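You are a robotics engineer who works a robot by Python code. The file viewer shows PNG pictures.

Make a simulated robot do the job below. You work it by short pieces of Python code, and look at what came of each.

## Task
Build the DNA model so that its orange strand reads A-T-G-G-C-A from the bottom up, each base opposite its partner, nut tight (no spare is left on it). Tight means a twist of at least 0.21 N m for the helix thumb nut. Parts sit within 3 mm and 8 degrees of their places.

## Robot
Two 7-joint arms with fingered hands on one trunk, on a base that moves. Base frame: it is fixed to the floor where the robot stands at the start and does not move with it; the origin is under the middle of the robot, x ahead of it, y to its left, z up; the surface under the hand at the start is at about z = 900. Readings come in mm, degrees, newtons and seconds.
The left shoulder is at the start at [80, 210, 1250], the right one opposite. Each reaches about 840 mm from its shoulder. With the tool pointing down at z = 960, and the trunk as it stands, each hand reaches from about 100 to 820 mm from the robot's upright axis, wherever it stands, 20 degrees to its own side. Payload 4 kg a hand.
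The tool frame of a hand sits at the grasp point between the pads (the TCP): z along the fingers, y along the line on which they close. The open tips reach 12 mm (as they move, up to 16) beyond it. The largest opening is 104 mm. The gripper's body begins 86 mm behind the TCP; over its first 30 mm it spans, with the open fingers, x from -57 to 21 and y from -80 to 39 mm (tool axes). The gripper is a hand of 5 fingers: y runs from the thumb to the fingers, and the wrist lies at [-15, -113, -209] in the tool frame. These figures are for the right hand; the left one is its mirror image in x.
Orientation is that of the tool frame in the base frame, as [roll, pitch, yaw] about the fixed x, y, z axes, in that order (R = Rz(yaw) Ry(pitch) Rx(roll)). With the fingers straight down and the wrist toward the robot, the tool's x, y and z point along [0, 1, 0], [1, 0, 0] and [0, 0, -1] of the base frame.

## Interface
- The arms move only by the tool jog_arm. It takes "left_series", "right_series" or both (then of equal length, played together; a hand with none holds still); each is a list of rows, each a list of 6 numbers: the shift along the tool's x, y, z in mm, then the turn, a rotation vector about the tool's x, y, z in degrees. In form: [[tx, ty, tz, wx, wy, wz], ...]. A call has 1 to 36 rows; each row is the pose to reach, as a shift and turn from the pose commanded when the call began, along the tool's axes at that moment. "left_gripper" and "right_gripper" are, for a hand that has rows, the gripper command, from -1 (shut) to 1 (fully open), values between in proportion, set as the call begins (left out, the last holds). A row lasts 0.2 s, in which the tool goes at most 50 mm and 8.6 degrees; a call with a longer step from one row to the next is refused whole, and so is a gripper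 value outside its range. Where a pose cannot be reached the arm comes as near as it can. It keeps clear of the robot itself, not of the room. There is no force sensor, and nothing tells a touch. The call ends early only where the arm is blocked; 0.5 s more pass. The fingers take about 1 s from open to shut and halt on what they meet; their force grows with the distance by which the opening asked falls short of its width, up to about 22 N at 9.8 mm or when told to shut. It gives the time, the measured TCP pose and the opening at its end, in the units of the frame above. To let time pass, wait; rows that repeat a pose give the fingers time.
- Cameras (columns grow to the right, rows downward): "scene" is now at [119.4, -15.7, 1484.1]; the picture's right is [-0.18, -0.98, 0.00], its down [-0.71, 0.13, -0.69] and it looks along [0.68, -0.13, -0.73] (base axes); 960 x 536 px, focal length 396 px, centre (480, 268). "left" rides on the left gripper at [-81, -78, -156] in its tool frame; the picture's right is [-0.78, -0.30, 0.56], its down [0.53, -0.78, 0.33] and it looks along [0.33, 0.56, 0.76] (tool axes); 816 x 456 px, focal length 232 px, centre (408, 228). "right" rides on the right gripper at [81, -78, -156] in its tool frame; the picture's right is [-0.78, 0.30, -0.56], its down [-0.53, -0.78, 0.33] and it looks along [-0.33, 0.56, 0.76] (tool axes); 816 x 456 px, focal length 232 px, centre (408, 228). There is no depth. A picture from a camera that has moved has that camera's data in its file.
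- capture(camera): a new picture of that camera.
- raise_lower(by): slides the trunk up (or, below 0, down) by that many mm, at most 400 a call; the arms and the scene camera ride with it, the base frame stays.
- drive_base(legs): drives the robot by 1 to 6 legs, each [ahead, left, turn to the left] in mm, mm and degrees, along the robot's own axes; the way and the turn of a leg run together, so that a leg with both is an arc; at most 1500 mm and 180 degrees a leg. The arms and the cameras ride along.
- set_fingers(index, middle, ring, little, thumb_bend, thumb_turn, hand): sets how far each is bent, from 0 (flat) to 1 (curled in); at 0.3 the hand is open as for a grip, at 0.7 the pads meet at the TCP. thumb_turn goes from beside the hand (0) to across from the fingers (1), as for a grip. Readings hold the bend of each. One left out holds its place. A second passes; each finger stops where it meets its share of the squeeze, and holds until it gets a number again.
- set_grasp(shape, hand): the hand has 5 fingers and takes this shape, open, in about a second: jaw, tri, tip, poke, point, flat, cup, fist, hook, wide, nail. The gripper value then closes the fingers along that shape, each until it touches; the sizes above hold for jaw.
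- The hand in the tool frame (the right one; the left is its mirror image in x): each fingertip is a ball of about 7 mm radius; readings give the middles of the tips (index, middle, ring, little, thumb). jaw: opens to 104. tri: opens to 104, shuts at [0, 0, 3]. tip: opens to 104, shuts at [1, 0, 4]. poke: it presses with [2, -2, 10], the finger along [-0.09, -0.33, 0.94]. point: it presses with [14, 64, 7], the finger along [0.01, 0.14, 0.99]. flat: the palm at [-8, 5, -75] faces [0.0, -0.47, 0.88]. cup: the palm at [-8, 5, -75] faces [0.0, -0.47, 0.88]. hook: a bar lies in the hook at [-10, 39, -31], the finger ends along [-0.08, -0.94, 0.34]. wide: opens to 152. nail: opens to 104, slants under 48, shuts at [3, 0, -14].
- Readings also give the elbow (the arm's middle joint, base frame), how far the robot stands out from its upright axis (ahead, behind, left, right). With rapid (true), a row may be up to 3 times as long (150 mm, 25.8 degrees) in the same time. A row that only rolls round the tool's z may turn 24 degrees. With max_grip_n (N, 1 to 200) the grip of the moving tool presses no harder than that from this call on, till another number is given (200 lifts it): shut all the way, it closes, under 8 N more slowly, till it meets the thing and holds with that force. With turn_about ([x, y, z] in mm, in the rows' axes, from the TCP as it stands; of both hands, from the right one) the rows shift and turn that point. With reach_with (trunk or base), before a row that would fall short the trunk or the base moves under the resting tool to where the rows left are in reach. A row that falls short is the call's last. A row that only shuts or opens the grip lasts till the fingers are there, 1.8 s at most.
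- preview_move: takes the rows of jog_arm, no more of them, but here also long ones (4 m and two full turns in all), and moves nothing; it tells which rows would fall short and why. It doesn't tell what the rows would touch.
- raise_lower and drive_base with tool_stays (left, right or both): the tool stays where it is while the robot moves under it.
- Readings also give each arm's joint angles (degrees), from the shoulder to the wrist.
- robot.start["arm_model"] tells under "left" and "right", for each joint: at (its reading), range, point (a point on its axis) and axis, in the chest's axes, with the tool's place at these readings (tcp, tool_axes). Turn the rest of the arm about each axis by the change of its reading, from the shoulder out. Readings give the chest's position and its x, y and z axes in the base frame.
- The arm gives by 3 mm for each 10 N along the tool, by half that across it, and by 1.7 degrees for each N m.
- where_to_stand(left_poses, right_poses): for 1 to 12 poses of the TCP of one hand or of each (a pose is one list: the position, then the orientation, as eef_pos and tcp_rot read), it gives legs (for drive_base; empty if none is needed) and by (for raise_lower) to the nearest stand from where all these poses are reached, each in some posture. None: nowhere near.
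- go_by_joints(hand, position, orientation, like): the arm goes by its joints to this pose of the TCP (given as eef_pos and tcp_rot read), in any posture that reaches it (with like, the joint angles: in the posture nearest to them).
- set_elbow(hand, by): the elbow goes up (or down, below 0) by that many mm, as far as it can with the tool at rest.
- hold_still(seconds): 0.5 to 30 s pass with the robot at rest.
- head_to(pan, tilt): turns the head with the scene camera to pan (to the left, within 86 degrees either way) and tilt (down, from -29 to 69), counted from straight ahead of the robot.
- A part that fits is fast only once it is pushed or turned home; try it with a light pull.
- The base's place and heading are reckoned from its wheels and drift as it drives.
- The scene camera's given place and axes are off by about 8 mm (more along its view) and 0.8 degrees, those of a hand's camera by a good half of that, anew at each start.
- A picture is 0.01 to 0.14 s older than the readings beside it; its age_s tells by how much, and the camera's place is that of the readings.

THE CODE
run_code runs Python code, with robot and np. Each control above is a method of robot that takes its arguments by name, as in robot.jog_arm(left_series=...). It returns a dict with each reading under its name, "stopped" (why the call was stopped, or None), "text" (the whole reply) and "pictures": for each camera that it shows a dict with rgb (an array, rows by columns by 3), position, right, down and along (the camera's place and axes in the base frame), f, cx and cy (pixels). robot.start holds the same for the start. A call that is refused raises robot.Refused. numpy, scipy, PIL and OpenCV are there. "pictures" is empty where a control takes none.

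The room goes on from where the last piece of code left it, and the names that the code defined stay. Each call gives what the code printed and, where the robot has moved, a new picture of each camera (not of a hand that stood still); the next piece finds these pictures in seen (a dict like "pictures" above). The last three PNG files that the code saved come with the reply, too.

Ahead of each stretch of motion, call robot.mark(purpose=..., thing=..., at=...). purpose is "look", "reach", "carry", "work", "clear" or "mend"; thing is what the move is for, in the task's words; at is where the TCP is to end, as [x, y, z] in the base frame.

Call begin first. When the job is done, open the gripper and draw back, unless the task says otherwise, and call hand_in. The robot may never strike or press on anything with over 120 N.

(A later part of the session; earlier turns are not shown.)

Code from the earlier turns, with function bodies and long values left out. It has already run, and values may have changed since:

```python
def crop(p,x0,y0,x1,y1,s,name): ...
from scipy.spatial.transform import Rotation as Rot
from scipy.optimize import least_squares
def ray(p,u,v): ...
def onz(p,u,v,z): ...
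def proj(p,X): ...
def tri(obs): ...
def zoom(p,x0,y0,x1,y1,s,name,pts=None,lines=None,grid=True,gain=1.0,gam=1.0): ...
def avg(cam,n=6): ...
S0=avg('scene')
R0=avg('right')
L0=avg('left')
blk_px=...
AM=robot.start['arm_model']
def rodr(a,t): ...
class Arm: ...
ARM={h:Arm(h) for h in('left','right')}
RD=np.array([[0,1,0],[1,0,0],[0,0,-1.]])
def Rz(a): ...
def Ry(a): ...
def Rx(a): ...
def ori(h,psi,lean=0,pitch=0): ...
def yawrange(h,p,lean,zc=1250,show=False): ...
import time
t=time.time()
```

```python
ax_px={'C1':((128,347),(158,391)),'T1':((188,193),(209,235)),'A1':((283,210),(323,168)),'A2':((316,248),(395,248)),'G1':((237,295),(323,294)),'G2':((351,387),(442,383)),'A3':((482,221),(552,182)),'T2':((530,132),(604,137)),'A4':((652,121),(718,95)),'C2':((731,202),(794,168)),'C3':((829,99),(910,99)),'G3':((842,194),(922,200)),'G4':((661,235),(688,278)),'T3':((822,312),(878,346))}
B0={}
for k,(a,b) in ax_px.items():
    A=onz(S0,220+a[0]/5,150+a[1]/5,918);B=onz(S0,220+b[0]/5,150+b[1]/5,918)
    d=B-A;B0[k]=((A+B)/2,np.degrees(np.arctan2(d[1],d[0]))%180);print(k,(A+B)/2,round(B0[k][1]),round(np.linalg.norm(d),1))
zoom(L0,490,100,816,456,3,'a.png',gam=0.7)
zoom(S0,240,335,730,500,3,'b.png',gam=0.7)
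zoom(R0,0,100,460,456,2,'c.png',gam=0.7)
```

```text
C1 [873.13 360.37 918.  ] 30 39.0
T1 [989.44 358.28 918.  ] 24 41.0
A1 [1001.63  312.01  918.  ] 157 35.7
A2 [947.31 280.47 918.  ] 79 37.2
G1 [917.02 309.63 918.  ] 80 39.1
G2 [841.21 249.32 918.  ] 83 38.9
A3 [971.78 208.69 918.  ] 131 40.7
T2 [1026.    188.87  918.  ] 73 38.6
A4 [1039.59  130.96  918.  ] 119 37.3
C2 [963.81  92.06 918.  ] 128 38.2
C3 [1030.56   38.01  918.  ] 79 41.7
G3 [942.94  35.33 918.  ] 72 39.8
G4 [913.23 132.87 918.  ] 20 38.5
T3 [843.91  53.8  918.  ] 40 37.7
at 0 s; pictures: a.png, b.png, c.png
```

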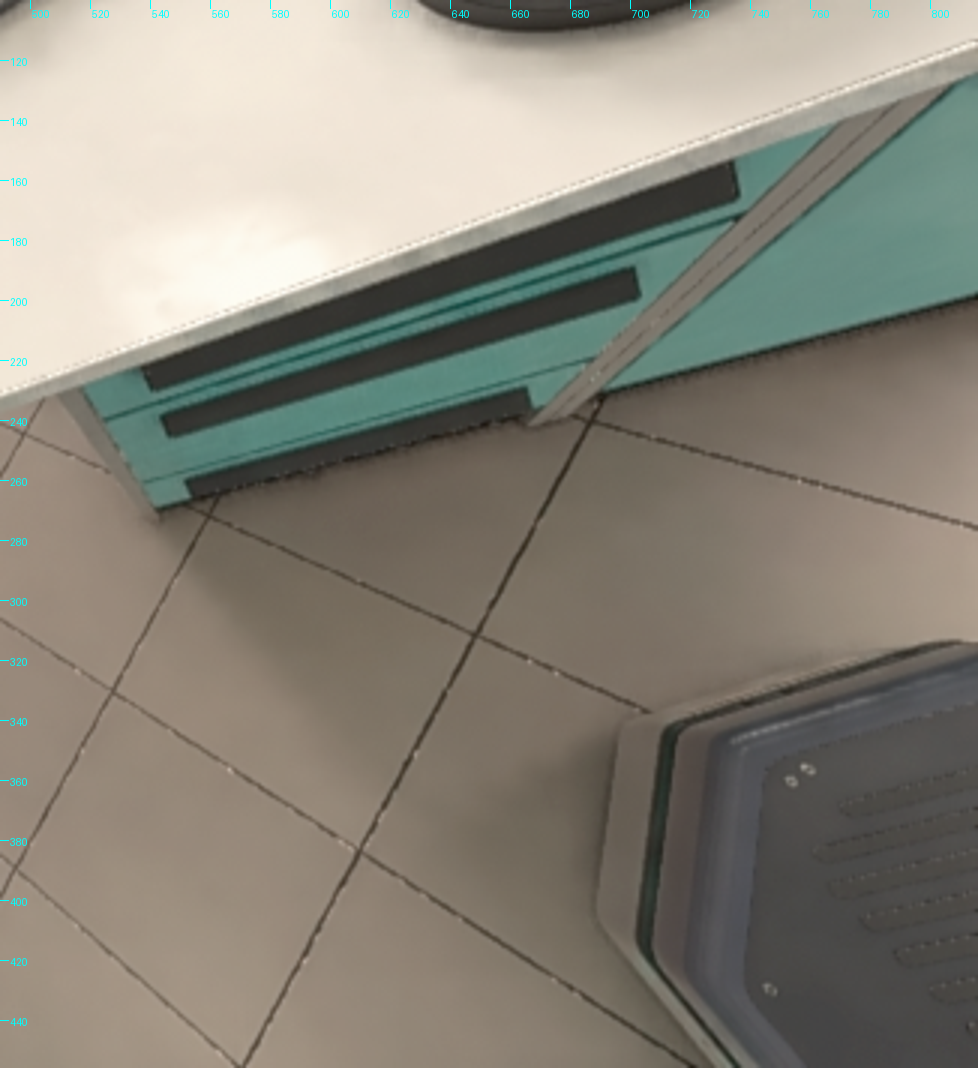

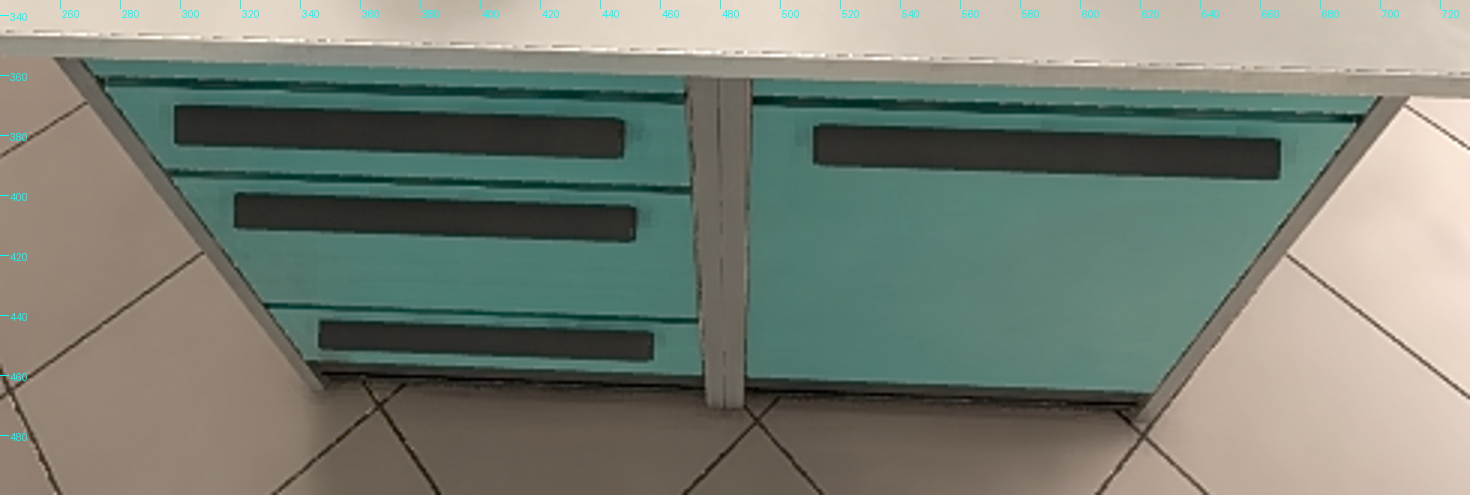

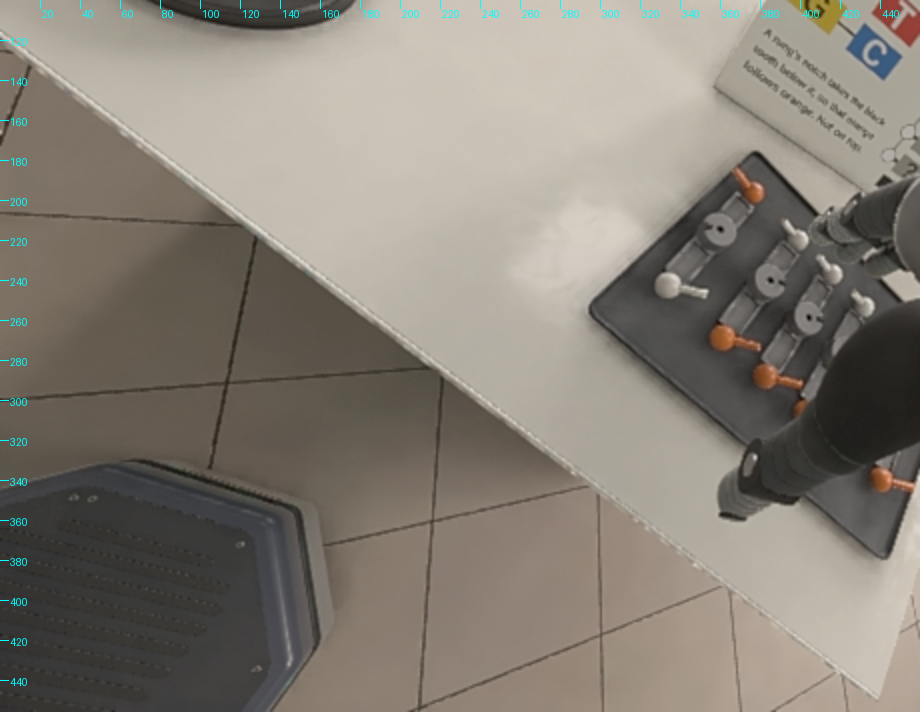

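```python
def Rc(p): return Rot.from_matrix(np.array([p['right'],p['down'],p['along']]).T).as_matrix()
def corr(p,x):
    R=Rc(p);q=dict(p);q['position']=np.array(p['position'])+R@x[:3]
    R2=R@Rot.from_rotvec(np.radians(x[3:6])).as_matrix();q['right'],q['down'],q['along']=R2.T
    return q
def toolpose(r,h): return np.array(r[h+'_eef_pos'],float),Rot.from_euler('xyz',r[h+'_tcp_rot'],degrees=True).as_matrix()
V={'S':S0,'L':L0,'R':R0}
obs0={
'footL':({'S':(347,465),'L':(542.7,273.3)},0),
'footM':({'S':(481.5,471),'L':(668.3,241.7)},0),
't1':({'S':(365.7,469.3),'L':(560,271.7)},0),
't2':({'S':(492.3,475),'L':(686.7,240)},0),
'h1':({'S':(447.7,387.3),'L':(736,165.7)},None),
'h2':({'S':(451.7,415.3),'L':(703.3,198.7)},None),
'h3':({'S':(298.3,382.7),'L':(540.3,230.3)},None),
'h4':({'S':(318.3,410.7),'L':(546.7,245.7)},None),
'hub':({'S':(389.7,282.0),'L':(696.3,48.8),'R':(109.5,58.5)},None),
'tooth':({'S':(392.5,276.2),'L':(691,41),'R':(122.5,56.5)},None),
'Ttop':({'S':(389.8,215.5),'L':(583.5,9.5),'R':(223.5,24.5)},None),
'nut':({'S':(310,206),'L':(476.3,71)},None),
'C1':({'S':(248.3,223.8),'L':(436.5,120)},None),
'r1':({'S':(594.5,247.5),'R':(360.2,214.4)},None),
'r2':({'S':(631.8,248.8),'R':(385.2,240.0)},None),
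'r3':({'S':(661.0,249.5),'R':(404.5,258.8)},None),
'r1o':({'S':(587,228),'R':(377,196.3)},None),
'r1w':({'S':(600.6,280.4),'R':(333.8,242.5)},None),
'r2w':({'S':(622.5,229),'R':(399.3,220)},None),
'r2o':({'S':(639,282.2),'R':(361.2,268.8)},None),
'r6o':({'S':(764,284.3),'R':(440.7,339.5)},None),
'cardc':({'S':(528.5,208.3),'R':(357,143.5)},None),
'cardtl':({'S':(514.3,71.5),'R':(437,13)},None),
'cardtr':({'S':(682.3,51),'R':(554.5,146)},None),
}
for n,(u,v) in {'a':(113.5,291),'b':(216.5,360.5),'c':(301,417.5),'d':(221,283)}.items(): print(n,onz(R0,u,v,0),proj(S0,onz(R0,u,v,0)),proj(L0,onz(R0,u,v,0)))
names=list(obs0)
X0=np.array([tri([(V[c],*uv) for c,uv in obs0[n][0].items()])[0] for n in names])
sig={'S':[5,5,8,.6,.6,.6],'L':[3,3,4,.35,.35,.35],'R':[3,3,4,.35,.35,.35]}
def res(x):
    C={c:corr(V[c],x[6*i:6*i+6]) for i,c in enumerate('SLR')};X=x[18:].reshape(-1,3);r=[]
    for n,Xi in zip(names,X):
        for c,uv in obs0[n][0].items(): r+=list((proj(C[c],Xi)-uv)/0.6)
        if obs0[n][1] is not None:r.append((Xi[2]-obs0[n][1])/2)
    g=lambda n:X[names.index(n)]
    r+=[(g('r1')[2]-g('r2')[2])/.5,(g('r3')[2]-g('r2')[2])/.5,(g('Ttop')[2]-g('C1')[2])/.5]+[(g(n)[2]-g('r1o')[2])/.5 for n in('r1w','r2w','r2o','r6o')]
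    for i,c in enumerate('SLR'):r+=list(x[6*i:6*i+6]/sig[c])
    return np.array(r)
s=least_squares(res,np.r_[np.zeros(18),X0.ravel()],loss='soft_l1')
print(s.x[:18].reshape(3,6),s.cost)
for n,Xi in zip(names,s.x[18:].reshape(-1,3)):print(n,Xi,round(Xi[0]*np.cos(.21)-Xi[1]*np.sin(.21)))
print(np.round(res(s.x),1))
CAL={'scene':s.x[:6],'left':s.x[6:12],'right':s.x[12:18]}
```

```text
a [372.39 165.25   0.  ] [406.94 548.3 ] [642.25 315.66]
b [ 274.14 -266.66    0.  ] [550.93 554.96] [830.32 288.99]
c [ 176.85 -694.6     0.  ] [696.25 561.66] [1163.07  241.77]
d [536.68 -97.39   0.  ] [480.62 474.6 ] [681.32 245.98]
[[-4.12 -0.25 -2.56  0.2  -0.77  0.21]
 [ 0.62  0.32  2.46 -0.22 -0.03  0.53]
 [ 1.41  0.67 -0.47  0.05  0.28 -0.44]] 12.570836470768844
footL [660.99 383.07   0.39] 567
footM [558.8  -70.94  -0.72] 561
t1 [634.26 317.39   0.48] 554
t2 [ 537.73 -113.09   -0.02] 549
h1 [551.52  -5.56 651.38] 541
h2 [551.67  -5.37 502.44] 541
h3 [626.   330.18 651.78] 543
h4 [625.41 329.43 504.15] 543
hub [640.57  74.01 928.31] 611
tooth [654.02  69.11 930.02] 625
Ttop [850.73  69.23 921.17] 818
nut [925.21 253.57 920.63] 852
C1 [884.16 382.5  921.13] 785
r1 [ 655.39 -338.5   930.37] 712
r2 [ 637.18 -410.27  930.38] 709
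r3 [ 624.27 -467.16  930.38] 708
r1o [ 730.91 -354.17  915.78] 789
r1w [ 580.07 -323.83  915.78] 635
r2w [ 712.49 -427.76  915.81] 786
r2o [ 562.09 -394.04  915.77] 632
r6o [ 513.1  -622.69  915.75] 632
cardc [ 839.66 -252.5   901.75] 874
cardtl [ 982.74 -238.85 1163.26] 1011
cardtr [1077.47 -689.05 1142.93] 1197
[ 0.7  0.5 -1.2 -0.1  0.2 -3.7 -0.2  1.1 -0.3 -0.4  0.9  0.6 -1.6 -0.2  0.2  0.  -0.2  0.   0.3 -0.  -0.   0.2 -0.  -0.2  0.1 -0.2  0.   0.2 -0.   0.  -0.
 -0.   0.  -0.1  0.   0.2  0.   0.2 -0.2 -0.3 -0.1  0.2 -0.9 -0.4  0.  -0.1 -0.   0.5  0.8  0.5  0.1  0.4  0.4 -0.9 -0.  -0.3  0.2  0.2 -0.3 -0.3  0.4  0.
  0.1 -0.1 -0.1 -0.1 -0.1  0.1  0.2 -0.   0.2  0.  -0.1 -0.2  0.2  0.2  0.  -0.3 -0.1 -0.   0.1  0.1 -0.3  0.5  0.5 -0.1 -0.  -0.1 -0.   0.1 -0.3 -0.3  0.1
  0.6  0.2  0.6  0.2 -0.6  0.1 -0.7 -0.5  0.2  0.1 -0.1 -0.1 -0.  -0.  -0.   0.1  0.   0.1 -0.  -0.1 -0.8 -0.1 -0.3  0.3 -1.3  0.4  0.2  0.1  0.6 -0.6 -0.1
  1.5  0.5  0.2 -0.1  0.1  0.8 -1.3]
at 0 s; pictures: none, as the robot has not moved
```

```python
Sc=corr(S0,CAL['scene'])
for k,(a,b) in ax_px.items():
    A=onz(Sc,220+a[0]/5,150+a[1]/5,921);B=onz(Sc,220+b[0]/5,150+b[1]/5,921)
    d=B-A;B0[k]=((A+B)/2,np.degrees(np.arctan2(d[1],d[0]))%180);print(k,(A+B)/2,round(B0[k][1]),round(np.linalg.norm(d),1))
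RG0=[onz(Sc,u,v,930.4) for u,v in [(594.5,247.5),(631.8,248.8),(661,249.5),(690.7,249.8),(720.3,250.3),(749.8,250.7)]]
print(np.array(RG0))
print(onz(Sc,100,343,901),onz(Sc,810,360,901))
for z in(1090,1100,1110):print(onz(Sc,369.5,206.5,z))
def feas(h,p,psi,lean,zc):
    A=ARM[h];p=np.array(p,float)-[0,0,zc];sg=1 if h=='right' else -1
    q=A.q0.copy()
    for t in np.linspace(0,1,6)[1:]:
        q,e,er,pt=A.ik(A.p+(p-A.p)*t,ori(h,psi*t,lean*t),q,center=0.2,it=20 if t<1 else 60,marg=5)
    return e<1 and er<1 and q[3]>12,q,pt[3]+[0,0,zc]
def inrobot(p,st):
    u,v,hd=st;o=Rz(-12)@[u,v,0];return Rz(-hd)@(np.array(p)-o)
for st in[(235,130,-12),(235,180,-12),(235,130,-22)]:
  for zc in(1250,):
    print(st,zc)
    for k,(p,a) in B0.items():
        pr=inrobot([p[0],p[1],916],st);ps=(a-st[2]+90+90)%180-90
        o=''
        for pp in(ps-180,ps,ps+180):
            if abs(pp)<140:o+=f' psi{pp:.0f}:'+''.join('x' if feas('left',pr,pp,l,zc)[0] else '.' for l in(-30,-15,0,15,30))
        print(' ',k,pr.round(),o)
    for i in(1,5):
        pr=inrobot([RG0[i][0],RG0[i][1],922],st)
        print('  rung',i,pr.round(),[''.join('x' if feas('right',pr,pp,l,zc)[0] else '.' for pp in range(-120,121,20)) for l in(0,30)])
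```

```text
C1 [883.58 381.5  921.  ] 30 40.2
T1 [1002.56  380.6   921.  ] 24 42.3
A1 [1014.49  333.43  921.  ] 158 36.2
A2 [958.6  300.71 921.  ] 79 38.0
G1 [927.94 330.15 921.  ] 80 40.1
G2 [850.06 267.97 921.  ] 83 39.7
A3 [982.81 227.86 921.  ] 131 41.0
T2 [1037.95  208.22  921.  ] 72 39.5
A4 [1051.11  149.53  921.  ] 119 37.6
C2 [973.42 109.52 921.  ] 127 38.3
C3 [1040.78   55.39  921.  ] 79 42.3
G3 [951.59  52.05 921.  ] 72 40.4
G4 [922.35 150.43 921.  ] 21 39.4
T3 [851.19  69.95 921.  ] 39 38.4
[[ 655.28 -338.29  930.4 ]
 [ 637.39 -410.49  930.4 ]
 [ 624.35 -466.98  930.4 ]
 [ 612.27 -524.74  930.4 ]
 [ 599.75 -581.72  930.4 ]
 [ 587.59 -638.42  930.4 ]]
[617.42 581.8  901.  ] [ 360.08 -602.62  901.  ]
[ 662.84   77.95 1090.  ]
[ 649.1    75.69 1100.  ]
[ 635.36   73.44 1110.  ]
(235, 130, -12) 1250
  C1 [550. 427. 916.]  psi-48:xxxx. psi132:..xxx
  T1 [667. 451. 916.]  psi-54:x.... psi126:....x
  A1 [688. 407. 916.]  psi-100:..... psi80:...xx
  A2 [640. 363. 916.]  psi1:xxxxx
  G1 [604. 386. 916.]  psi2:xxxxx
  G2 [541. 309. 916.]  psi5:xxxxx
  A3 [679. 297. 916.]  psi-127:..... psi53:.xxxx
  T2 [737. 289. 916.]  psi-6:xxxx.
  A4 [762. 235. 916.]  psi-139:..... psi41:...xx
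  C2 [694. 180. 916.]  psi-131:..... psi49:..xxx
  C3 [772. 141. 916.]  psi1:.....
  G3 [685. 119. 916.]  psi-6:xxxxx
  G4 [636. 209. 916.]  psi-57:xxxx. psi123:....x
  T3 [583. 115. 916.]  psi-39:xxxxx
  rung 1 [ 474. -399.  922.] ['xxxxxxxxxxxxx', 'xxxxxxxxxx...']
  rung 5 [ 472. -632.  922.] ['xxxxxxxx.....', 'xxxxxx.......']
(235, 180, -12) 1250
  C1 [550. 377. 916.]  psi-48:xxxx. psi132:..xxx
  T1 [667. 401. 916.]  psi-54:xx... psi126:....x
  A1 [688. 357. 916.]  psi-100:..... psi80:..xxx
  A2 [640. 313. 916.]  psi1:xxxxx
  G1 [604. 336. 916.]  psi2:xxxxx
  G2 [541. 259. 916.]  psi5:xxxxx
  A3 [679. 247. 916.]  psi-127:..... psi53:.xxxx
  T2 [737. 239. 916.]  psi-6:xxxx.
  A4 [762. 185. 916.]  psi-139:..... psi41:...xx
  C2 [694. 130. 916.]  psi-131:..... psi49:..xxx
  C3 [772.  91. 916.]  psi1:.....
  G3 [685.  69. 916.]  psi-6:xxxxx
  G4 [636. 159. 916.]  psi-57:xxxx. psi123:....x
  T3 [583.  65. 916.]  psi-39:xxxxx
  rung 1 [ 474. -449.  922.] ['xxxxxxxxxxxxx', 'xxxxxxxxx....']
  rung 5 [ 472. -682.  922.] ['xxxxxxx......', 'xxxxx........']
(235, 130, -22) 1250
  C1 [467. 516. 916.]  psi-38:xxxx.
  T1 [578. 560. 916.]  psi-44:xx... psi136:....x
  A1 [607. 520. 916.]  psi-90:..... psi90:..xxx
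  A2 [567. 469. 916.]  psi11:xxxxx
  G1 [528. 485. 916.]  psi12:xxxxx
  G2 [479. 398. 916.]  psi15:xxxxx
  A3 [617. 411. 916.]  psi-117:..... psi63:xxxxx
  T2 [676. 413. 916.]  psi4:xxxxx
  A4 [710. 364. 916.]  psi-129:..... psi51:..xxx
  C2 [653. 297. 916.]  psi-121:..... psi59:.xxxx
  C3 [735. 272. 916.]  psi11:xxxxx
  G3 [654. 236. 916.]  psi4:xxxxx
  G4 [590. 316. 916.]  psi-47:xxxx. psi133:..xxx
  T3 [554. 215. 916.]  psi-29:xxxxx
  rung 1 [ 536. -311.  922.] ['xxxxxxxxxxxxx', '.xxxxxxxxx...']
  rung 5 [ 575. -541.  922.] ['.xxxxxxx.....', 'xxxxxx.......']
at 0 s; pictures: none, as the robot has not moved
```

```python
robot.mark(purpose='reach',thing='bases and rungs',at=[480.8,469.0,1139.5])
r=robot.set_grasp(shape='tip',hand='left')
r=robot.set_grasp(shape='tip',hand='right')
print(r['text'])
for z in(60,150,250):
    print(z,[onz(corr(L0,CAL['left']),u,v,z).round()[:2] for u,v in[(810,313),(697,338),(689,405),(732,455)]],[onz(corr(R0,CAL['right']),u,v,z).round()[:2] for u,v in[(70,330),(157,350),(166,410),(135,455)]])
```

```text
t: 1.8
left_eef_pos: [480.8, 468.6, 1139.8]
left_tcp_rot: [-180.0, 0.2, 90.0]
left_width: 103.8
left_shape: tip
left_bend: [0.3, 0.93, 0.95, 0.96, 0.3, 0.97]
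left_fingertips: [[-0.9, 58.3, 1.8], [8.4, -3.6, -47.1], [24.6, -8.1, -54.6], [36.7, -8.2, -62.4], [0.5, -60.1, 1.6]]
left_joint angles: [70.8, 69.8, -39.8, 87.1, 61.8, -97.8, -4.9]
left_elbow: [160.3, 473.0, 1132.6]
right_eef_pos: [478.2, -349.6, 1179.5]
right_tcp_rot: [-179.9, 0.0, 90.0]
right_width: 103.2
right_shape: tip
right_bend: [0.31, 0.9, 0.92, 0.92, 0.3, 0.97]
right_fingertips: [[0.8, 57.9, 2.8], [-8.6, -4.1, -41.9], [-24.1, -7.5, -50.6], [-37.2, -9.4, -55.3], [0.0, -59.1, 1.7]]
right_joint angles: [52.0, 68.1, -27.9, 101.2, 50.9, -115.4, 10.9]
right_elbow: [239.6, -429.5, 1120.7]
trunk travel left (down, up): [-625.0, 215.0]
robot x, y, heading: [2.3, -1.8, 0.1]
stands out: [549.0, 270.0, 539.0, 499.0]
chest position: [3.0, 0.0, 1250.4]
chest axes: [[1.0, 0.0, -0.0023], [0.0, 1.0, -0.0003], [0.0023, 0.0003, 1.0]]
head pan, tilt: [-10.6, 46.4]
60 [array([ 235., -147.]), array([259., 106.]), array([109., 252.]), array([-11., 247.])] [array([237., 136.]), array([256., -94.]), array([ 111., -236.]), array([  -5., -240.])]
150 [array([ 247., -108.]), array([269., 127.]), array([131., 262.]), array([ 19., 258.])] [array([248., 107.]), array([ 266., -106.]), array([ 132., -238.]), array([  24., -242.])]
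250 [array([261., -64.]), array([281., 150.]), array([155., 273.]), array([ 53., 269.])] [array([261.,  75.]), array([ 277., -120.]), array([ 154., -241.]), array([  55., -244.])]
at 2 s; pictures: scene
```

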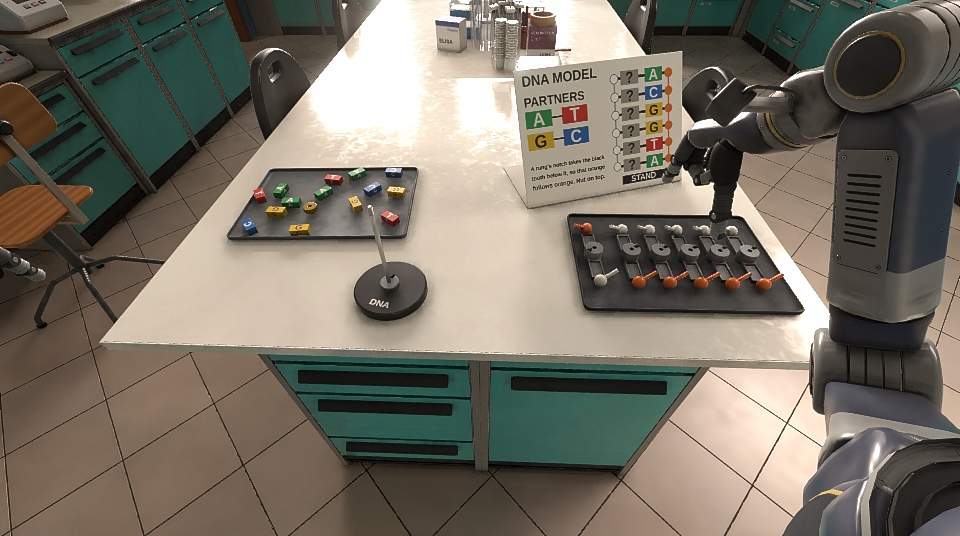

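```python
ST=r
def rel(p0,R0,p,R): return [float(v) for v in np.r_[R0.T@(np.array(p,float)-p0),Rot.from_matrix(R0.T@R).as_rotvec(degrees=True)]]
def prev(h,way):
    p0,R0=toolpose(ST,h)
    rows=[rel(p0,R0,p,R) for p,R in way]
    return robot.preview_move(**{h+'_series':rows})
st=(228,130,-22)
sp=inrobot([640.6,74,0],st);print(sp)
top=sp+[0,0,1140]
way=[([450,-200,1170],ori('right',0,15)),(top,ori('right',0,30))]+[(top,ori('right',ps,30)) for ps in(-20,-40,-60,-80,-100)]
o=prev('right',way);print(o.keys());print(o['text'])
way=[([450,-200,1170],ori('right',0,15)),(top,ori('right',20,30))]+[(top,ori('right',ps,30)) for ps in(40,60,80,100,120)]
print(prev('right',way)['text'])
way=[([450,-200,1170],ori('right',0,15)),(top,ori('right',20,30)),(top,ori('right',60,30)),(sp+[0,0,1040],ori('right',60,30)),(sp+[0,0,945],ori('right',60,30))]
print(prev('right',way)['text'])
```

```text
[364.27 140.97   0.  ]
dict_keys(['stopped', 'text', 'right hand would fall short', 'right fingertips at the last pose, as now bent (base frame)', 'pictures'])
right hand would fall short: row 5, 6, 7 (row 5: joint 6, 7 at its end (1 is at the shoulder); short by 0.0 mm and 7.0 degrees; the last pose is in reach with the trunk moved by 100.0 mm; with reach_with the robot looks for a place from which the rows are in reach)
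right fingertips at the last pose, as now bent (base frame): [[355.0, 83.0, 1137.0], [335.0, 150.0, 1171.0], [317.0, 157.0, 1171.0], [305.0, 160.0, 1169.0], [374.0, 199.0, 1138.0]]
every row is in reach
right fingertips at the last pose, as now bent (base frame): [[332.0, 190.0, 1138.0], [389.0, 152.0, 1172.0], [407.0, 157.0, 1171.0], [419.0, 163.0, 1169.0], [391.0, 89.0, 1138.0]]
every row is in reach
right fingertips at the last pose, as now bent (base frame): [[390.0, 192.0, 943.0], [386.0, 123.0, 977.0], [400.0, 110.0, 976.0], [410.0, 103.0, 974.0], [333.0, 90.0, 943.0]]
at 2 s; pictures: scene
```

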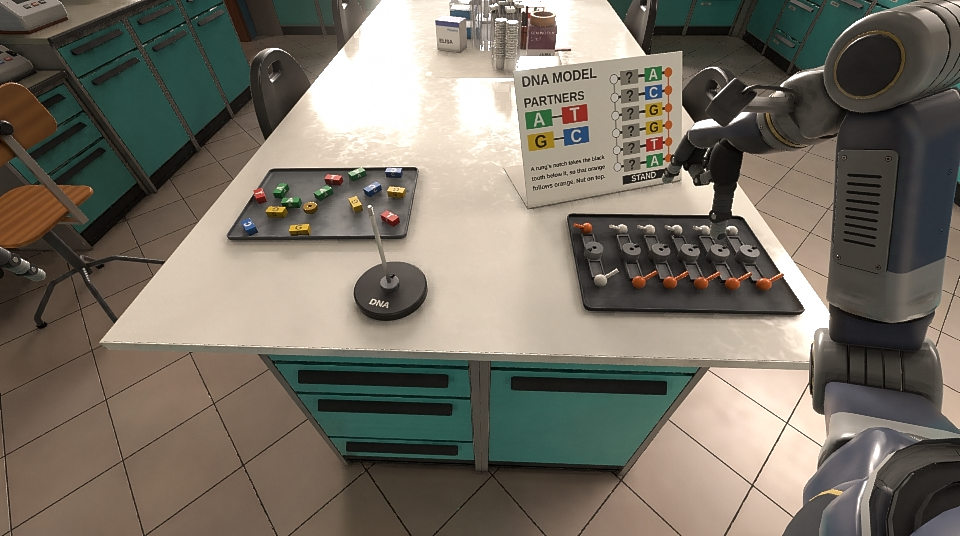

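```python
def short(o):
    k=[k for k in o if 'fall short' in k]
    return 'ok' if not k else str(o[k[0]])[:150]
for k in range(6):
    th=-88+36*k
    for nm,phi in(('o',th),('w',th+180)):
        pp=sp+[42*np.cos(np.radians(phi)),42*np.sin(np.radians(phi)),942+26*k]
        for opt,ps,ln in(('P',phi-90,5),('N',phi+90,-28)):
            ps=(ps+180)%360-180
            if abs(ps)>130: continue
            way=[([560,330,1000],ori('left',0,ln)),([480,260,1120],ori('left',ps/2,ln)),([pp[0],pp[1],pp[2]+60],ori('left',ps,ln)),(pp,ori('left',ps,ln))]
            print(k,nm,opt,ps,short(prev('left',way)))
for i in(0,1,2,3,4,5):
    pr=inrobot([RG0[i][0],RG0[i][1],922],st);o=''
    for ps in(-100,-80,-60,-30,0,30,60,80,100):
        way=[(pr+[0,0,120],ori('right',ps/2,15)),(pr+[0,0,60],ori('right',ps,30)),(pr,ori('right',ps,30))]
        o+=f' {ps}:'+short(prev('right',way))[:2]
    print(i,pr,o)
```

```text
0 o N 2 ok
0 w P 2 ok
1 o N 38 ok
1 w P 38 ok
2 o P -106 ok
2 o N 74 ok
2 w P 74 row 3, 4 (row 3: joint 7 at its end (1 is at the shoulder); short by 10.0 mm and 2.0 degrees; another posture of the arm reaches the last pose; with r
2 w N -106 ok
3 o P -70 ok
3 o N 110 ok
3 w P 110 ok
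3 w N -70 row 3, 4 (row 3: the arm would meet the robot's body; short by 31.0 mm and 5.0 degrees; the last pose is in reach with the trunk moved by 50.0 mm; wit
4 o P -34 ok
4 w N -34 ok
5 o P 2 ok
5 w N 2 ok
0 [ 532.33 -235.8   922.  ]  -100:ok -80:ok -60:ok -30:ok 0:ok 30:ok 60:ok 80:ok 100:ro
1 [ 542.79 -309.45  922.  ]  -100:ok -80:ok -60:ok -30:ok 0:ok 30:ok 60:ok 80:ro 100:ro
2 [ 551.86 -366.71  922.  ]  -100:ok -80:ok -60:ok -30:ok 0:ok 30:ok 60:ro 80:ro 100:ro
3 [ 562.3  -424.78  922.  ]  -100:ok -80:ok -60:ok -30:ok 0:ok 30:ok 60:ro 80:ro 100:ro
4 [ 572.03 -482.31  922.  ]  -100:ok -80:ok -60:ok -30:ok 0:ok 30:ro 60:ro 80:ro 100:ro
5 [ 582.   -539.43  922.  ]  -100:ok -80:ok -60:ok -30:ok 0:ro 30:ro 60:ro 80:ro 100:ro
at 2 s; pictures: scene
```

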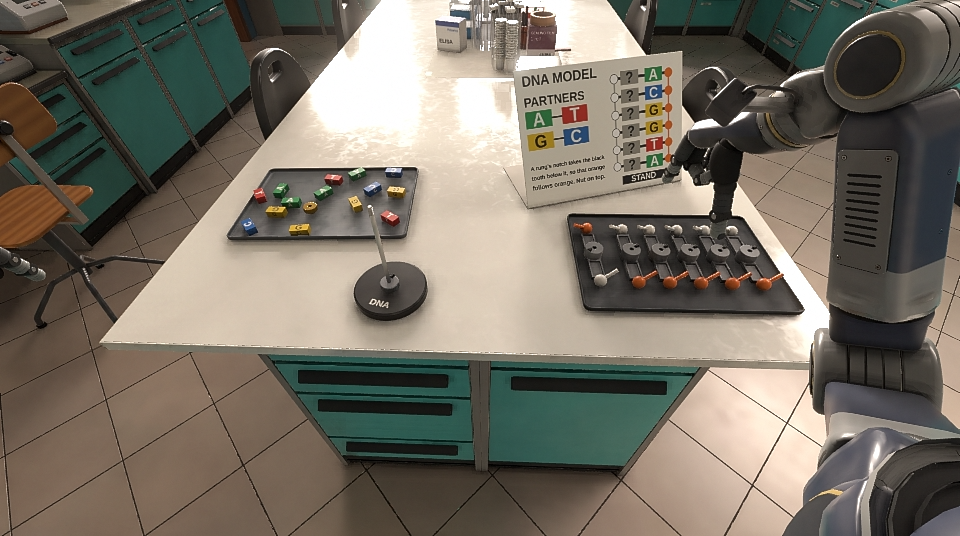

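```python
o=Rz(-12)@[226,130,0]-np.array([2.3,-1.8,0])
leg=Rz(11)@o/0.994
print(o,leg)
robot.mark(purpose='reach',thing='bases and rungs',at=[870,335,1140])
ST=robot.drive_base(legs=[[float(leg[0]),float(leg[1]),-22.0]])
print(ST['text'])
```

```text
[245.79  81.97   0.  ] [227.   128.13   0.  ]
t: 4.3
left_eef_pos: [869.2, 329.5, 1140.2]
left_tcp_rot: [-179.9, -0.1, 68.1]
left_width: 103.8
left_shape: tip
left_bend: [0.3, 0.93, 0.95, 0.96, 0.3, 0.97]
left_fingertips: [[-0.9, 58.3, 1.8], [8.4, -3.6, -47.1], [24.6, -8.1, -54.6], [36.7, -8.2, -62.4], [0.5, -60.1, 1.6]]
left_joint angles: [70.9, 69.8, -39.8, 87.1, 61.8, -97.8, -4.9]
left_elbow: [572.1, 458.0, 1133.0]
right_eef_pos: [559.6, -425.7, 1179.1]
right_tcp_rot: [-179.9, 0.0, 68.0]
right_width: 103.9
right_shape: tip
right_bend: [0.3, 0.93, 0.95, 0.96, 0.3, 0.97]
right_fingertips: [[0.8, 59.0, 1.6], [-9.6, -4.1, -46.4], [-25.9, -7.1, -55.3], [-35.0, -8.3, -60.9], [0.2, -60.1, 1.6]]
right_joint angles: [52.1, 68.1, -27.9, 101.2, 51.0, -115.4, 10.8]
right_elbow: [307.7, -412.0, 1121.1]
trunk travel left (down, up): [-625.0, 215.0]
robot x, y, heading: [250.4, 73.2, -21.8]
stands out: [549.0, 270.0, 540.0, 499.0]
chest position: [250.7, 75.2, 1249.6]
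chest axes: [[0.9272, -0.3745, -0.0025], [0.3745, 0.9272, -0.0004], [0.0025, -0.0005, 1.0]]
head pan, tilt: [-10.6, 46.4]
at 4 s; pictures: scene, right, left
```

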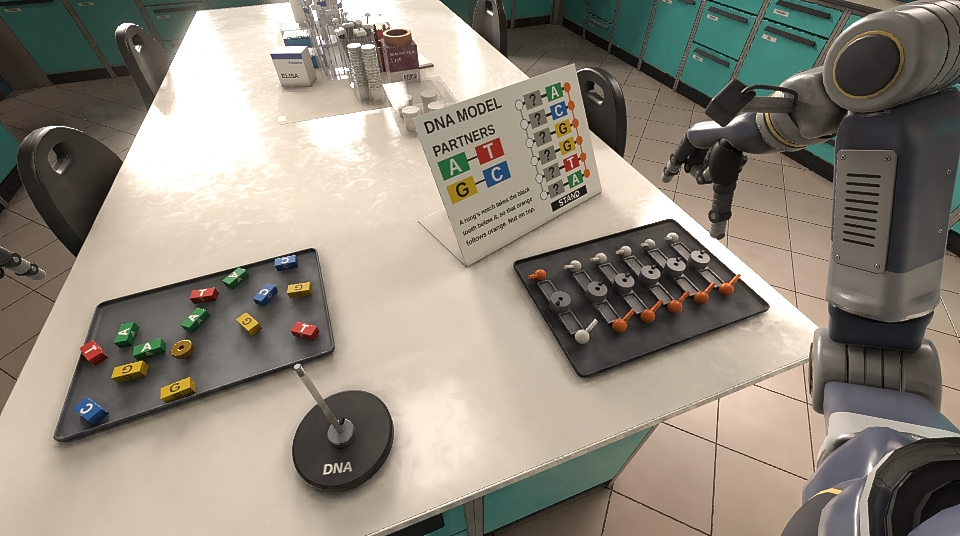

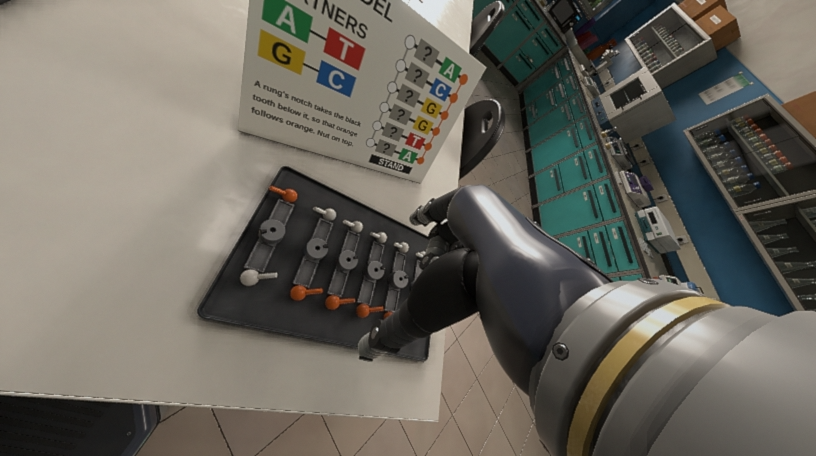

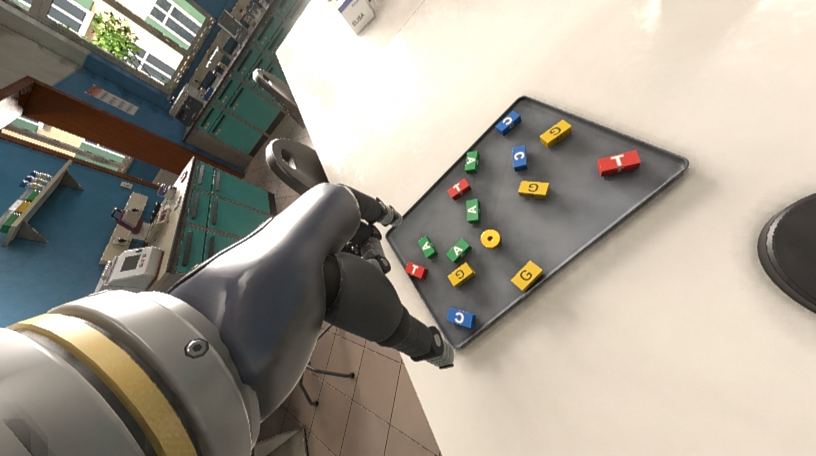

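```python
S1=avg('scene');R1=avg('right');L1=avg('left')
zoom(S1,280,355,405,500,8,'a.png',gam=0.7)
zoom(S1,520,225,750,350,6,'b.png',gam=0.7)
zoom(R1,230,180,430,330,7,'c.png',gam=0.7)
```

```text
at 4 s; pictures: a.png, b.png, c.png
```

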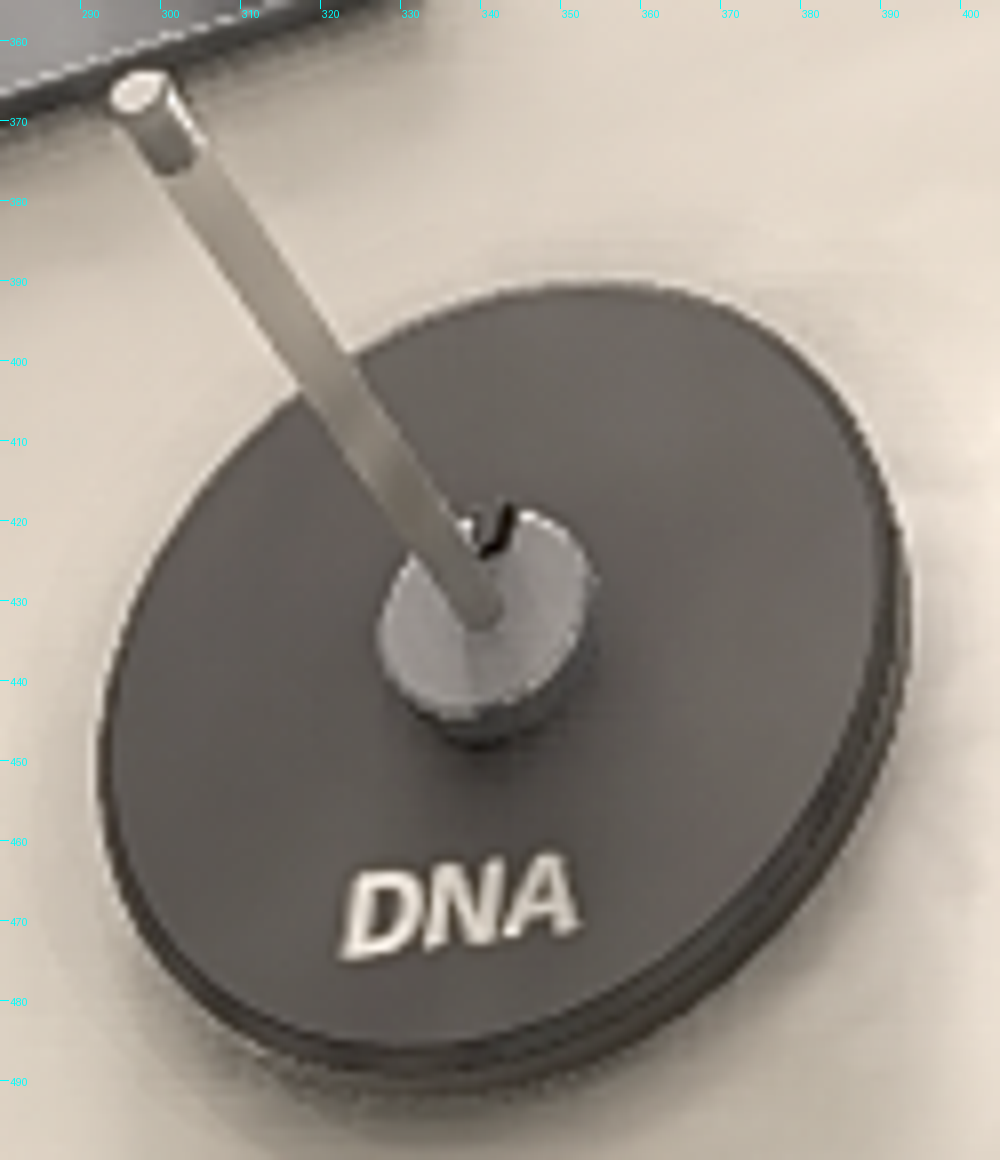

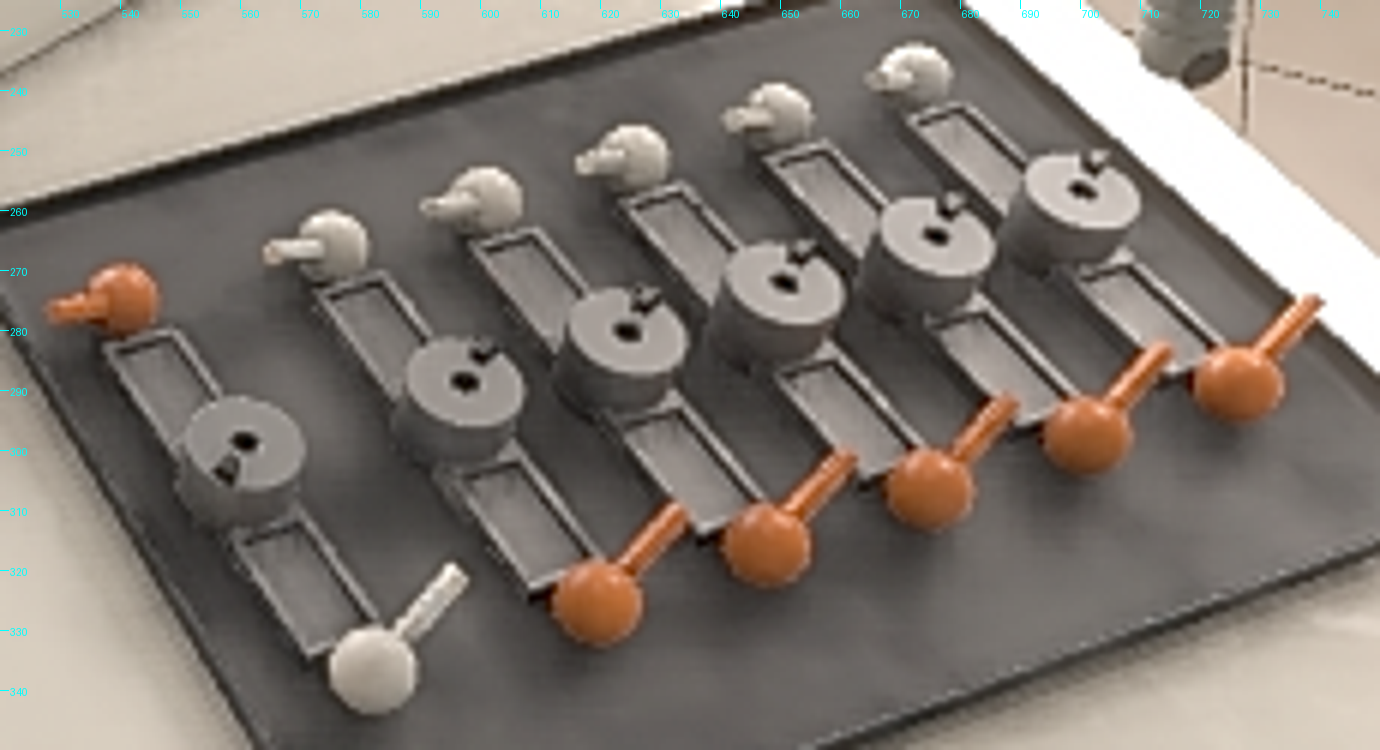

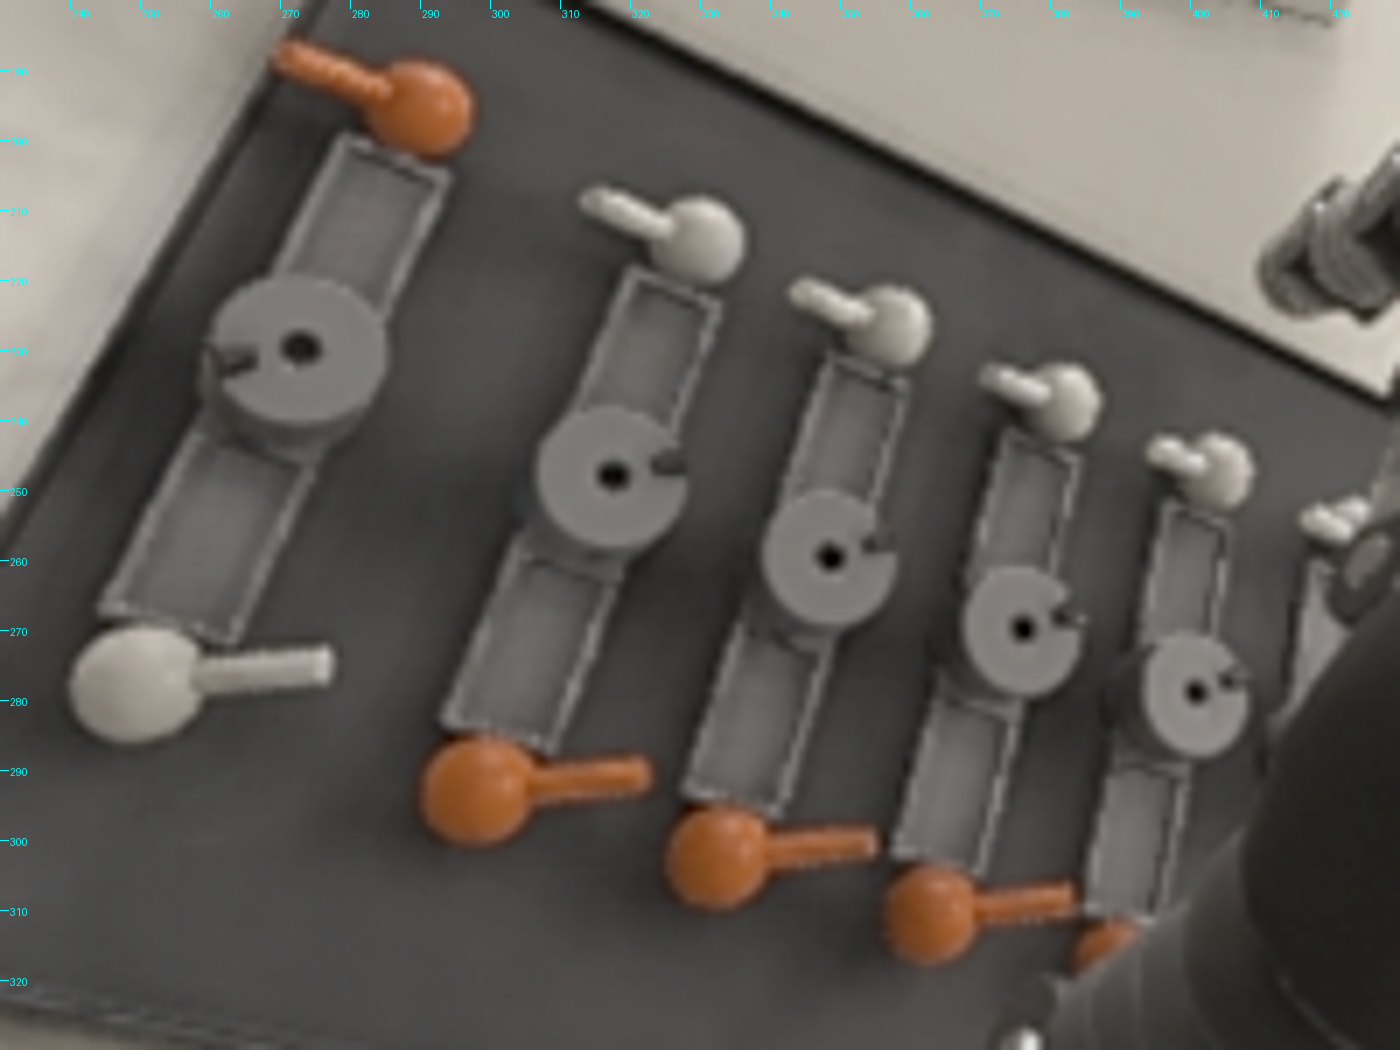

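```python
zoom(S1,65,280,225,430,8,'a.png',gam=0.8)
zoom(S1,180,245,340,350,8,'b.png',gam=0.8)
zoom(L1,395,100,650,340,5,'c.png',gam=0.8)
```

```text
at 4 s; pictures: a.png, b.png, c.png
```

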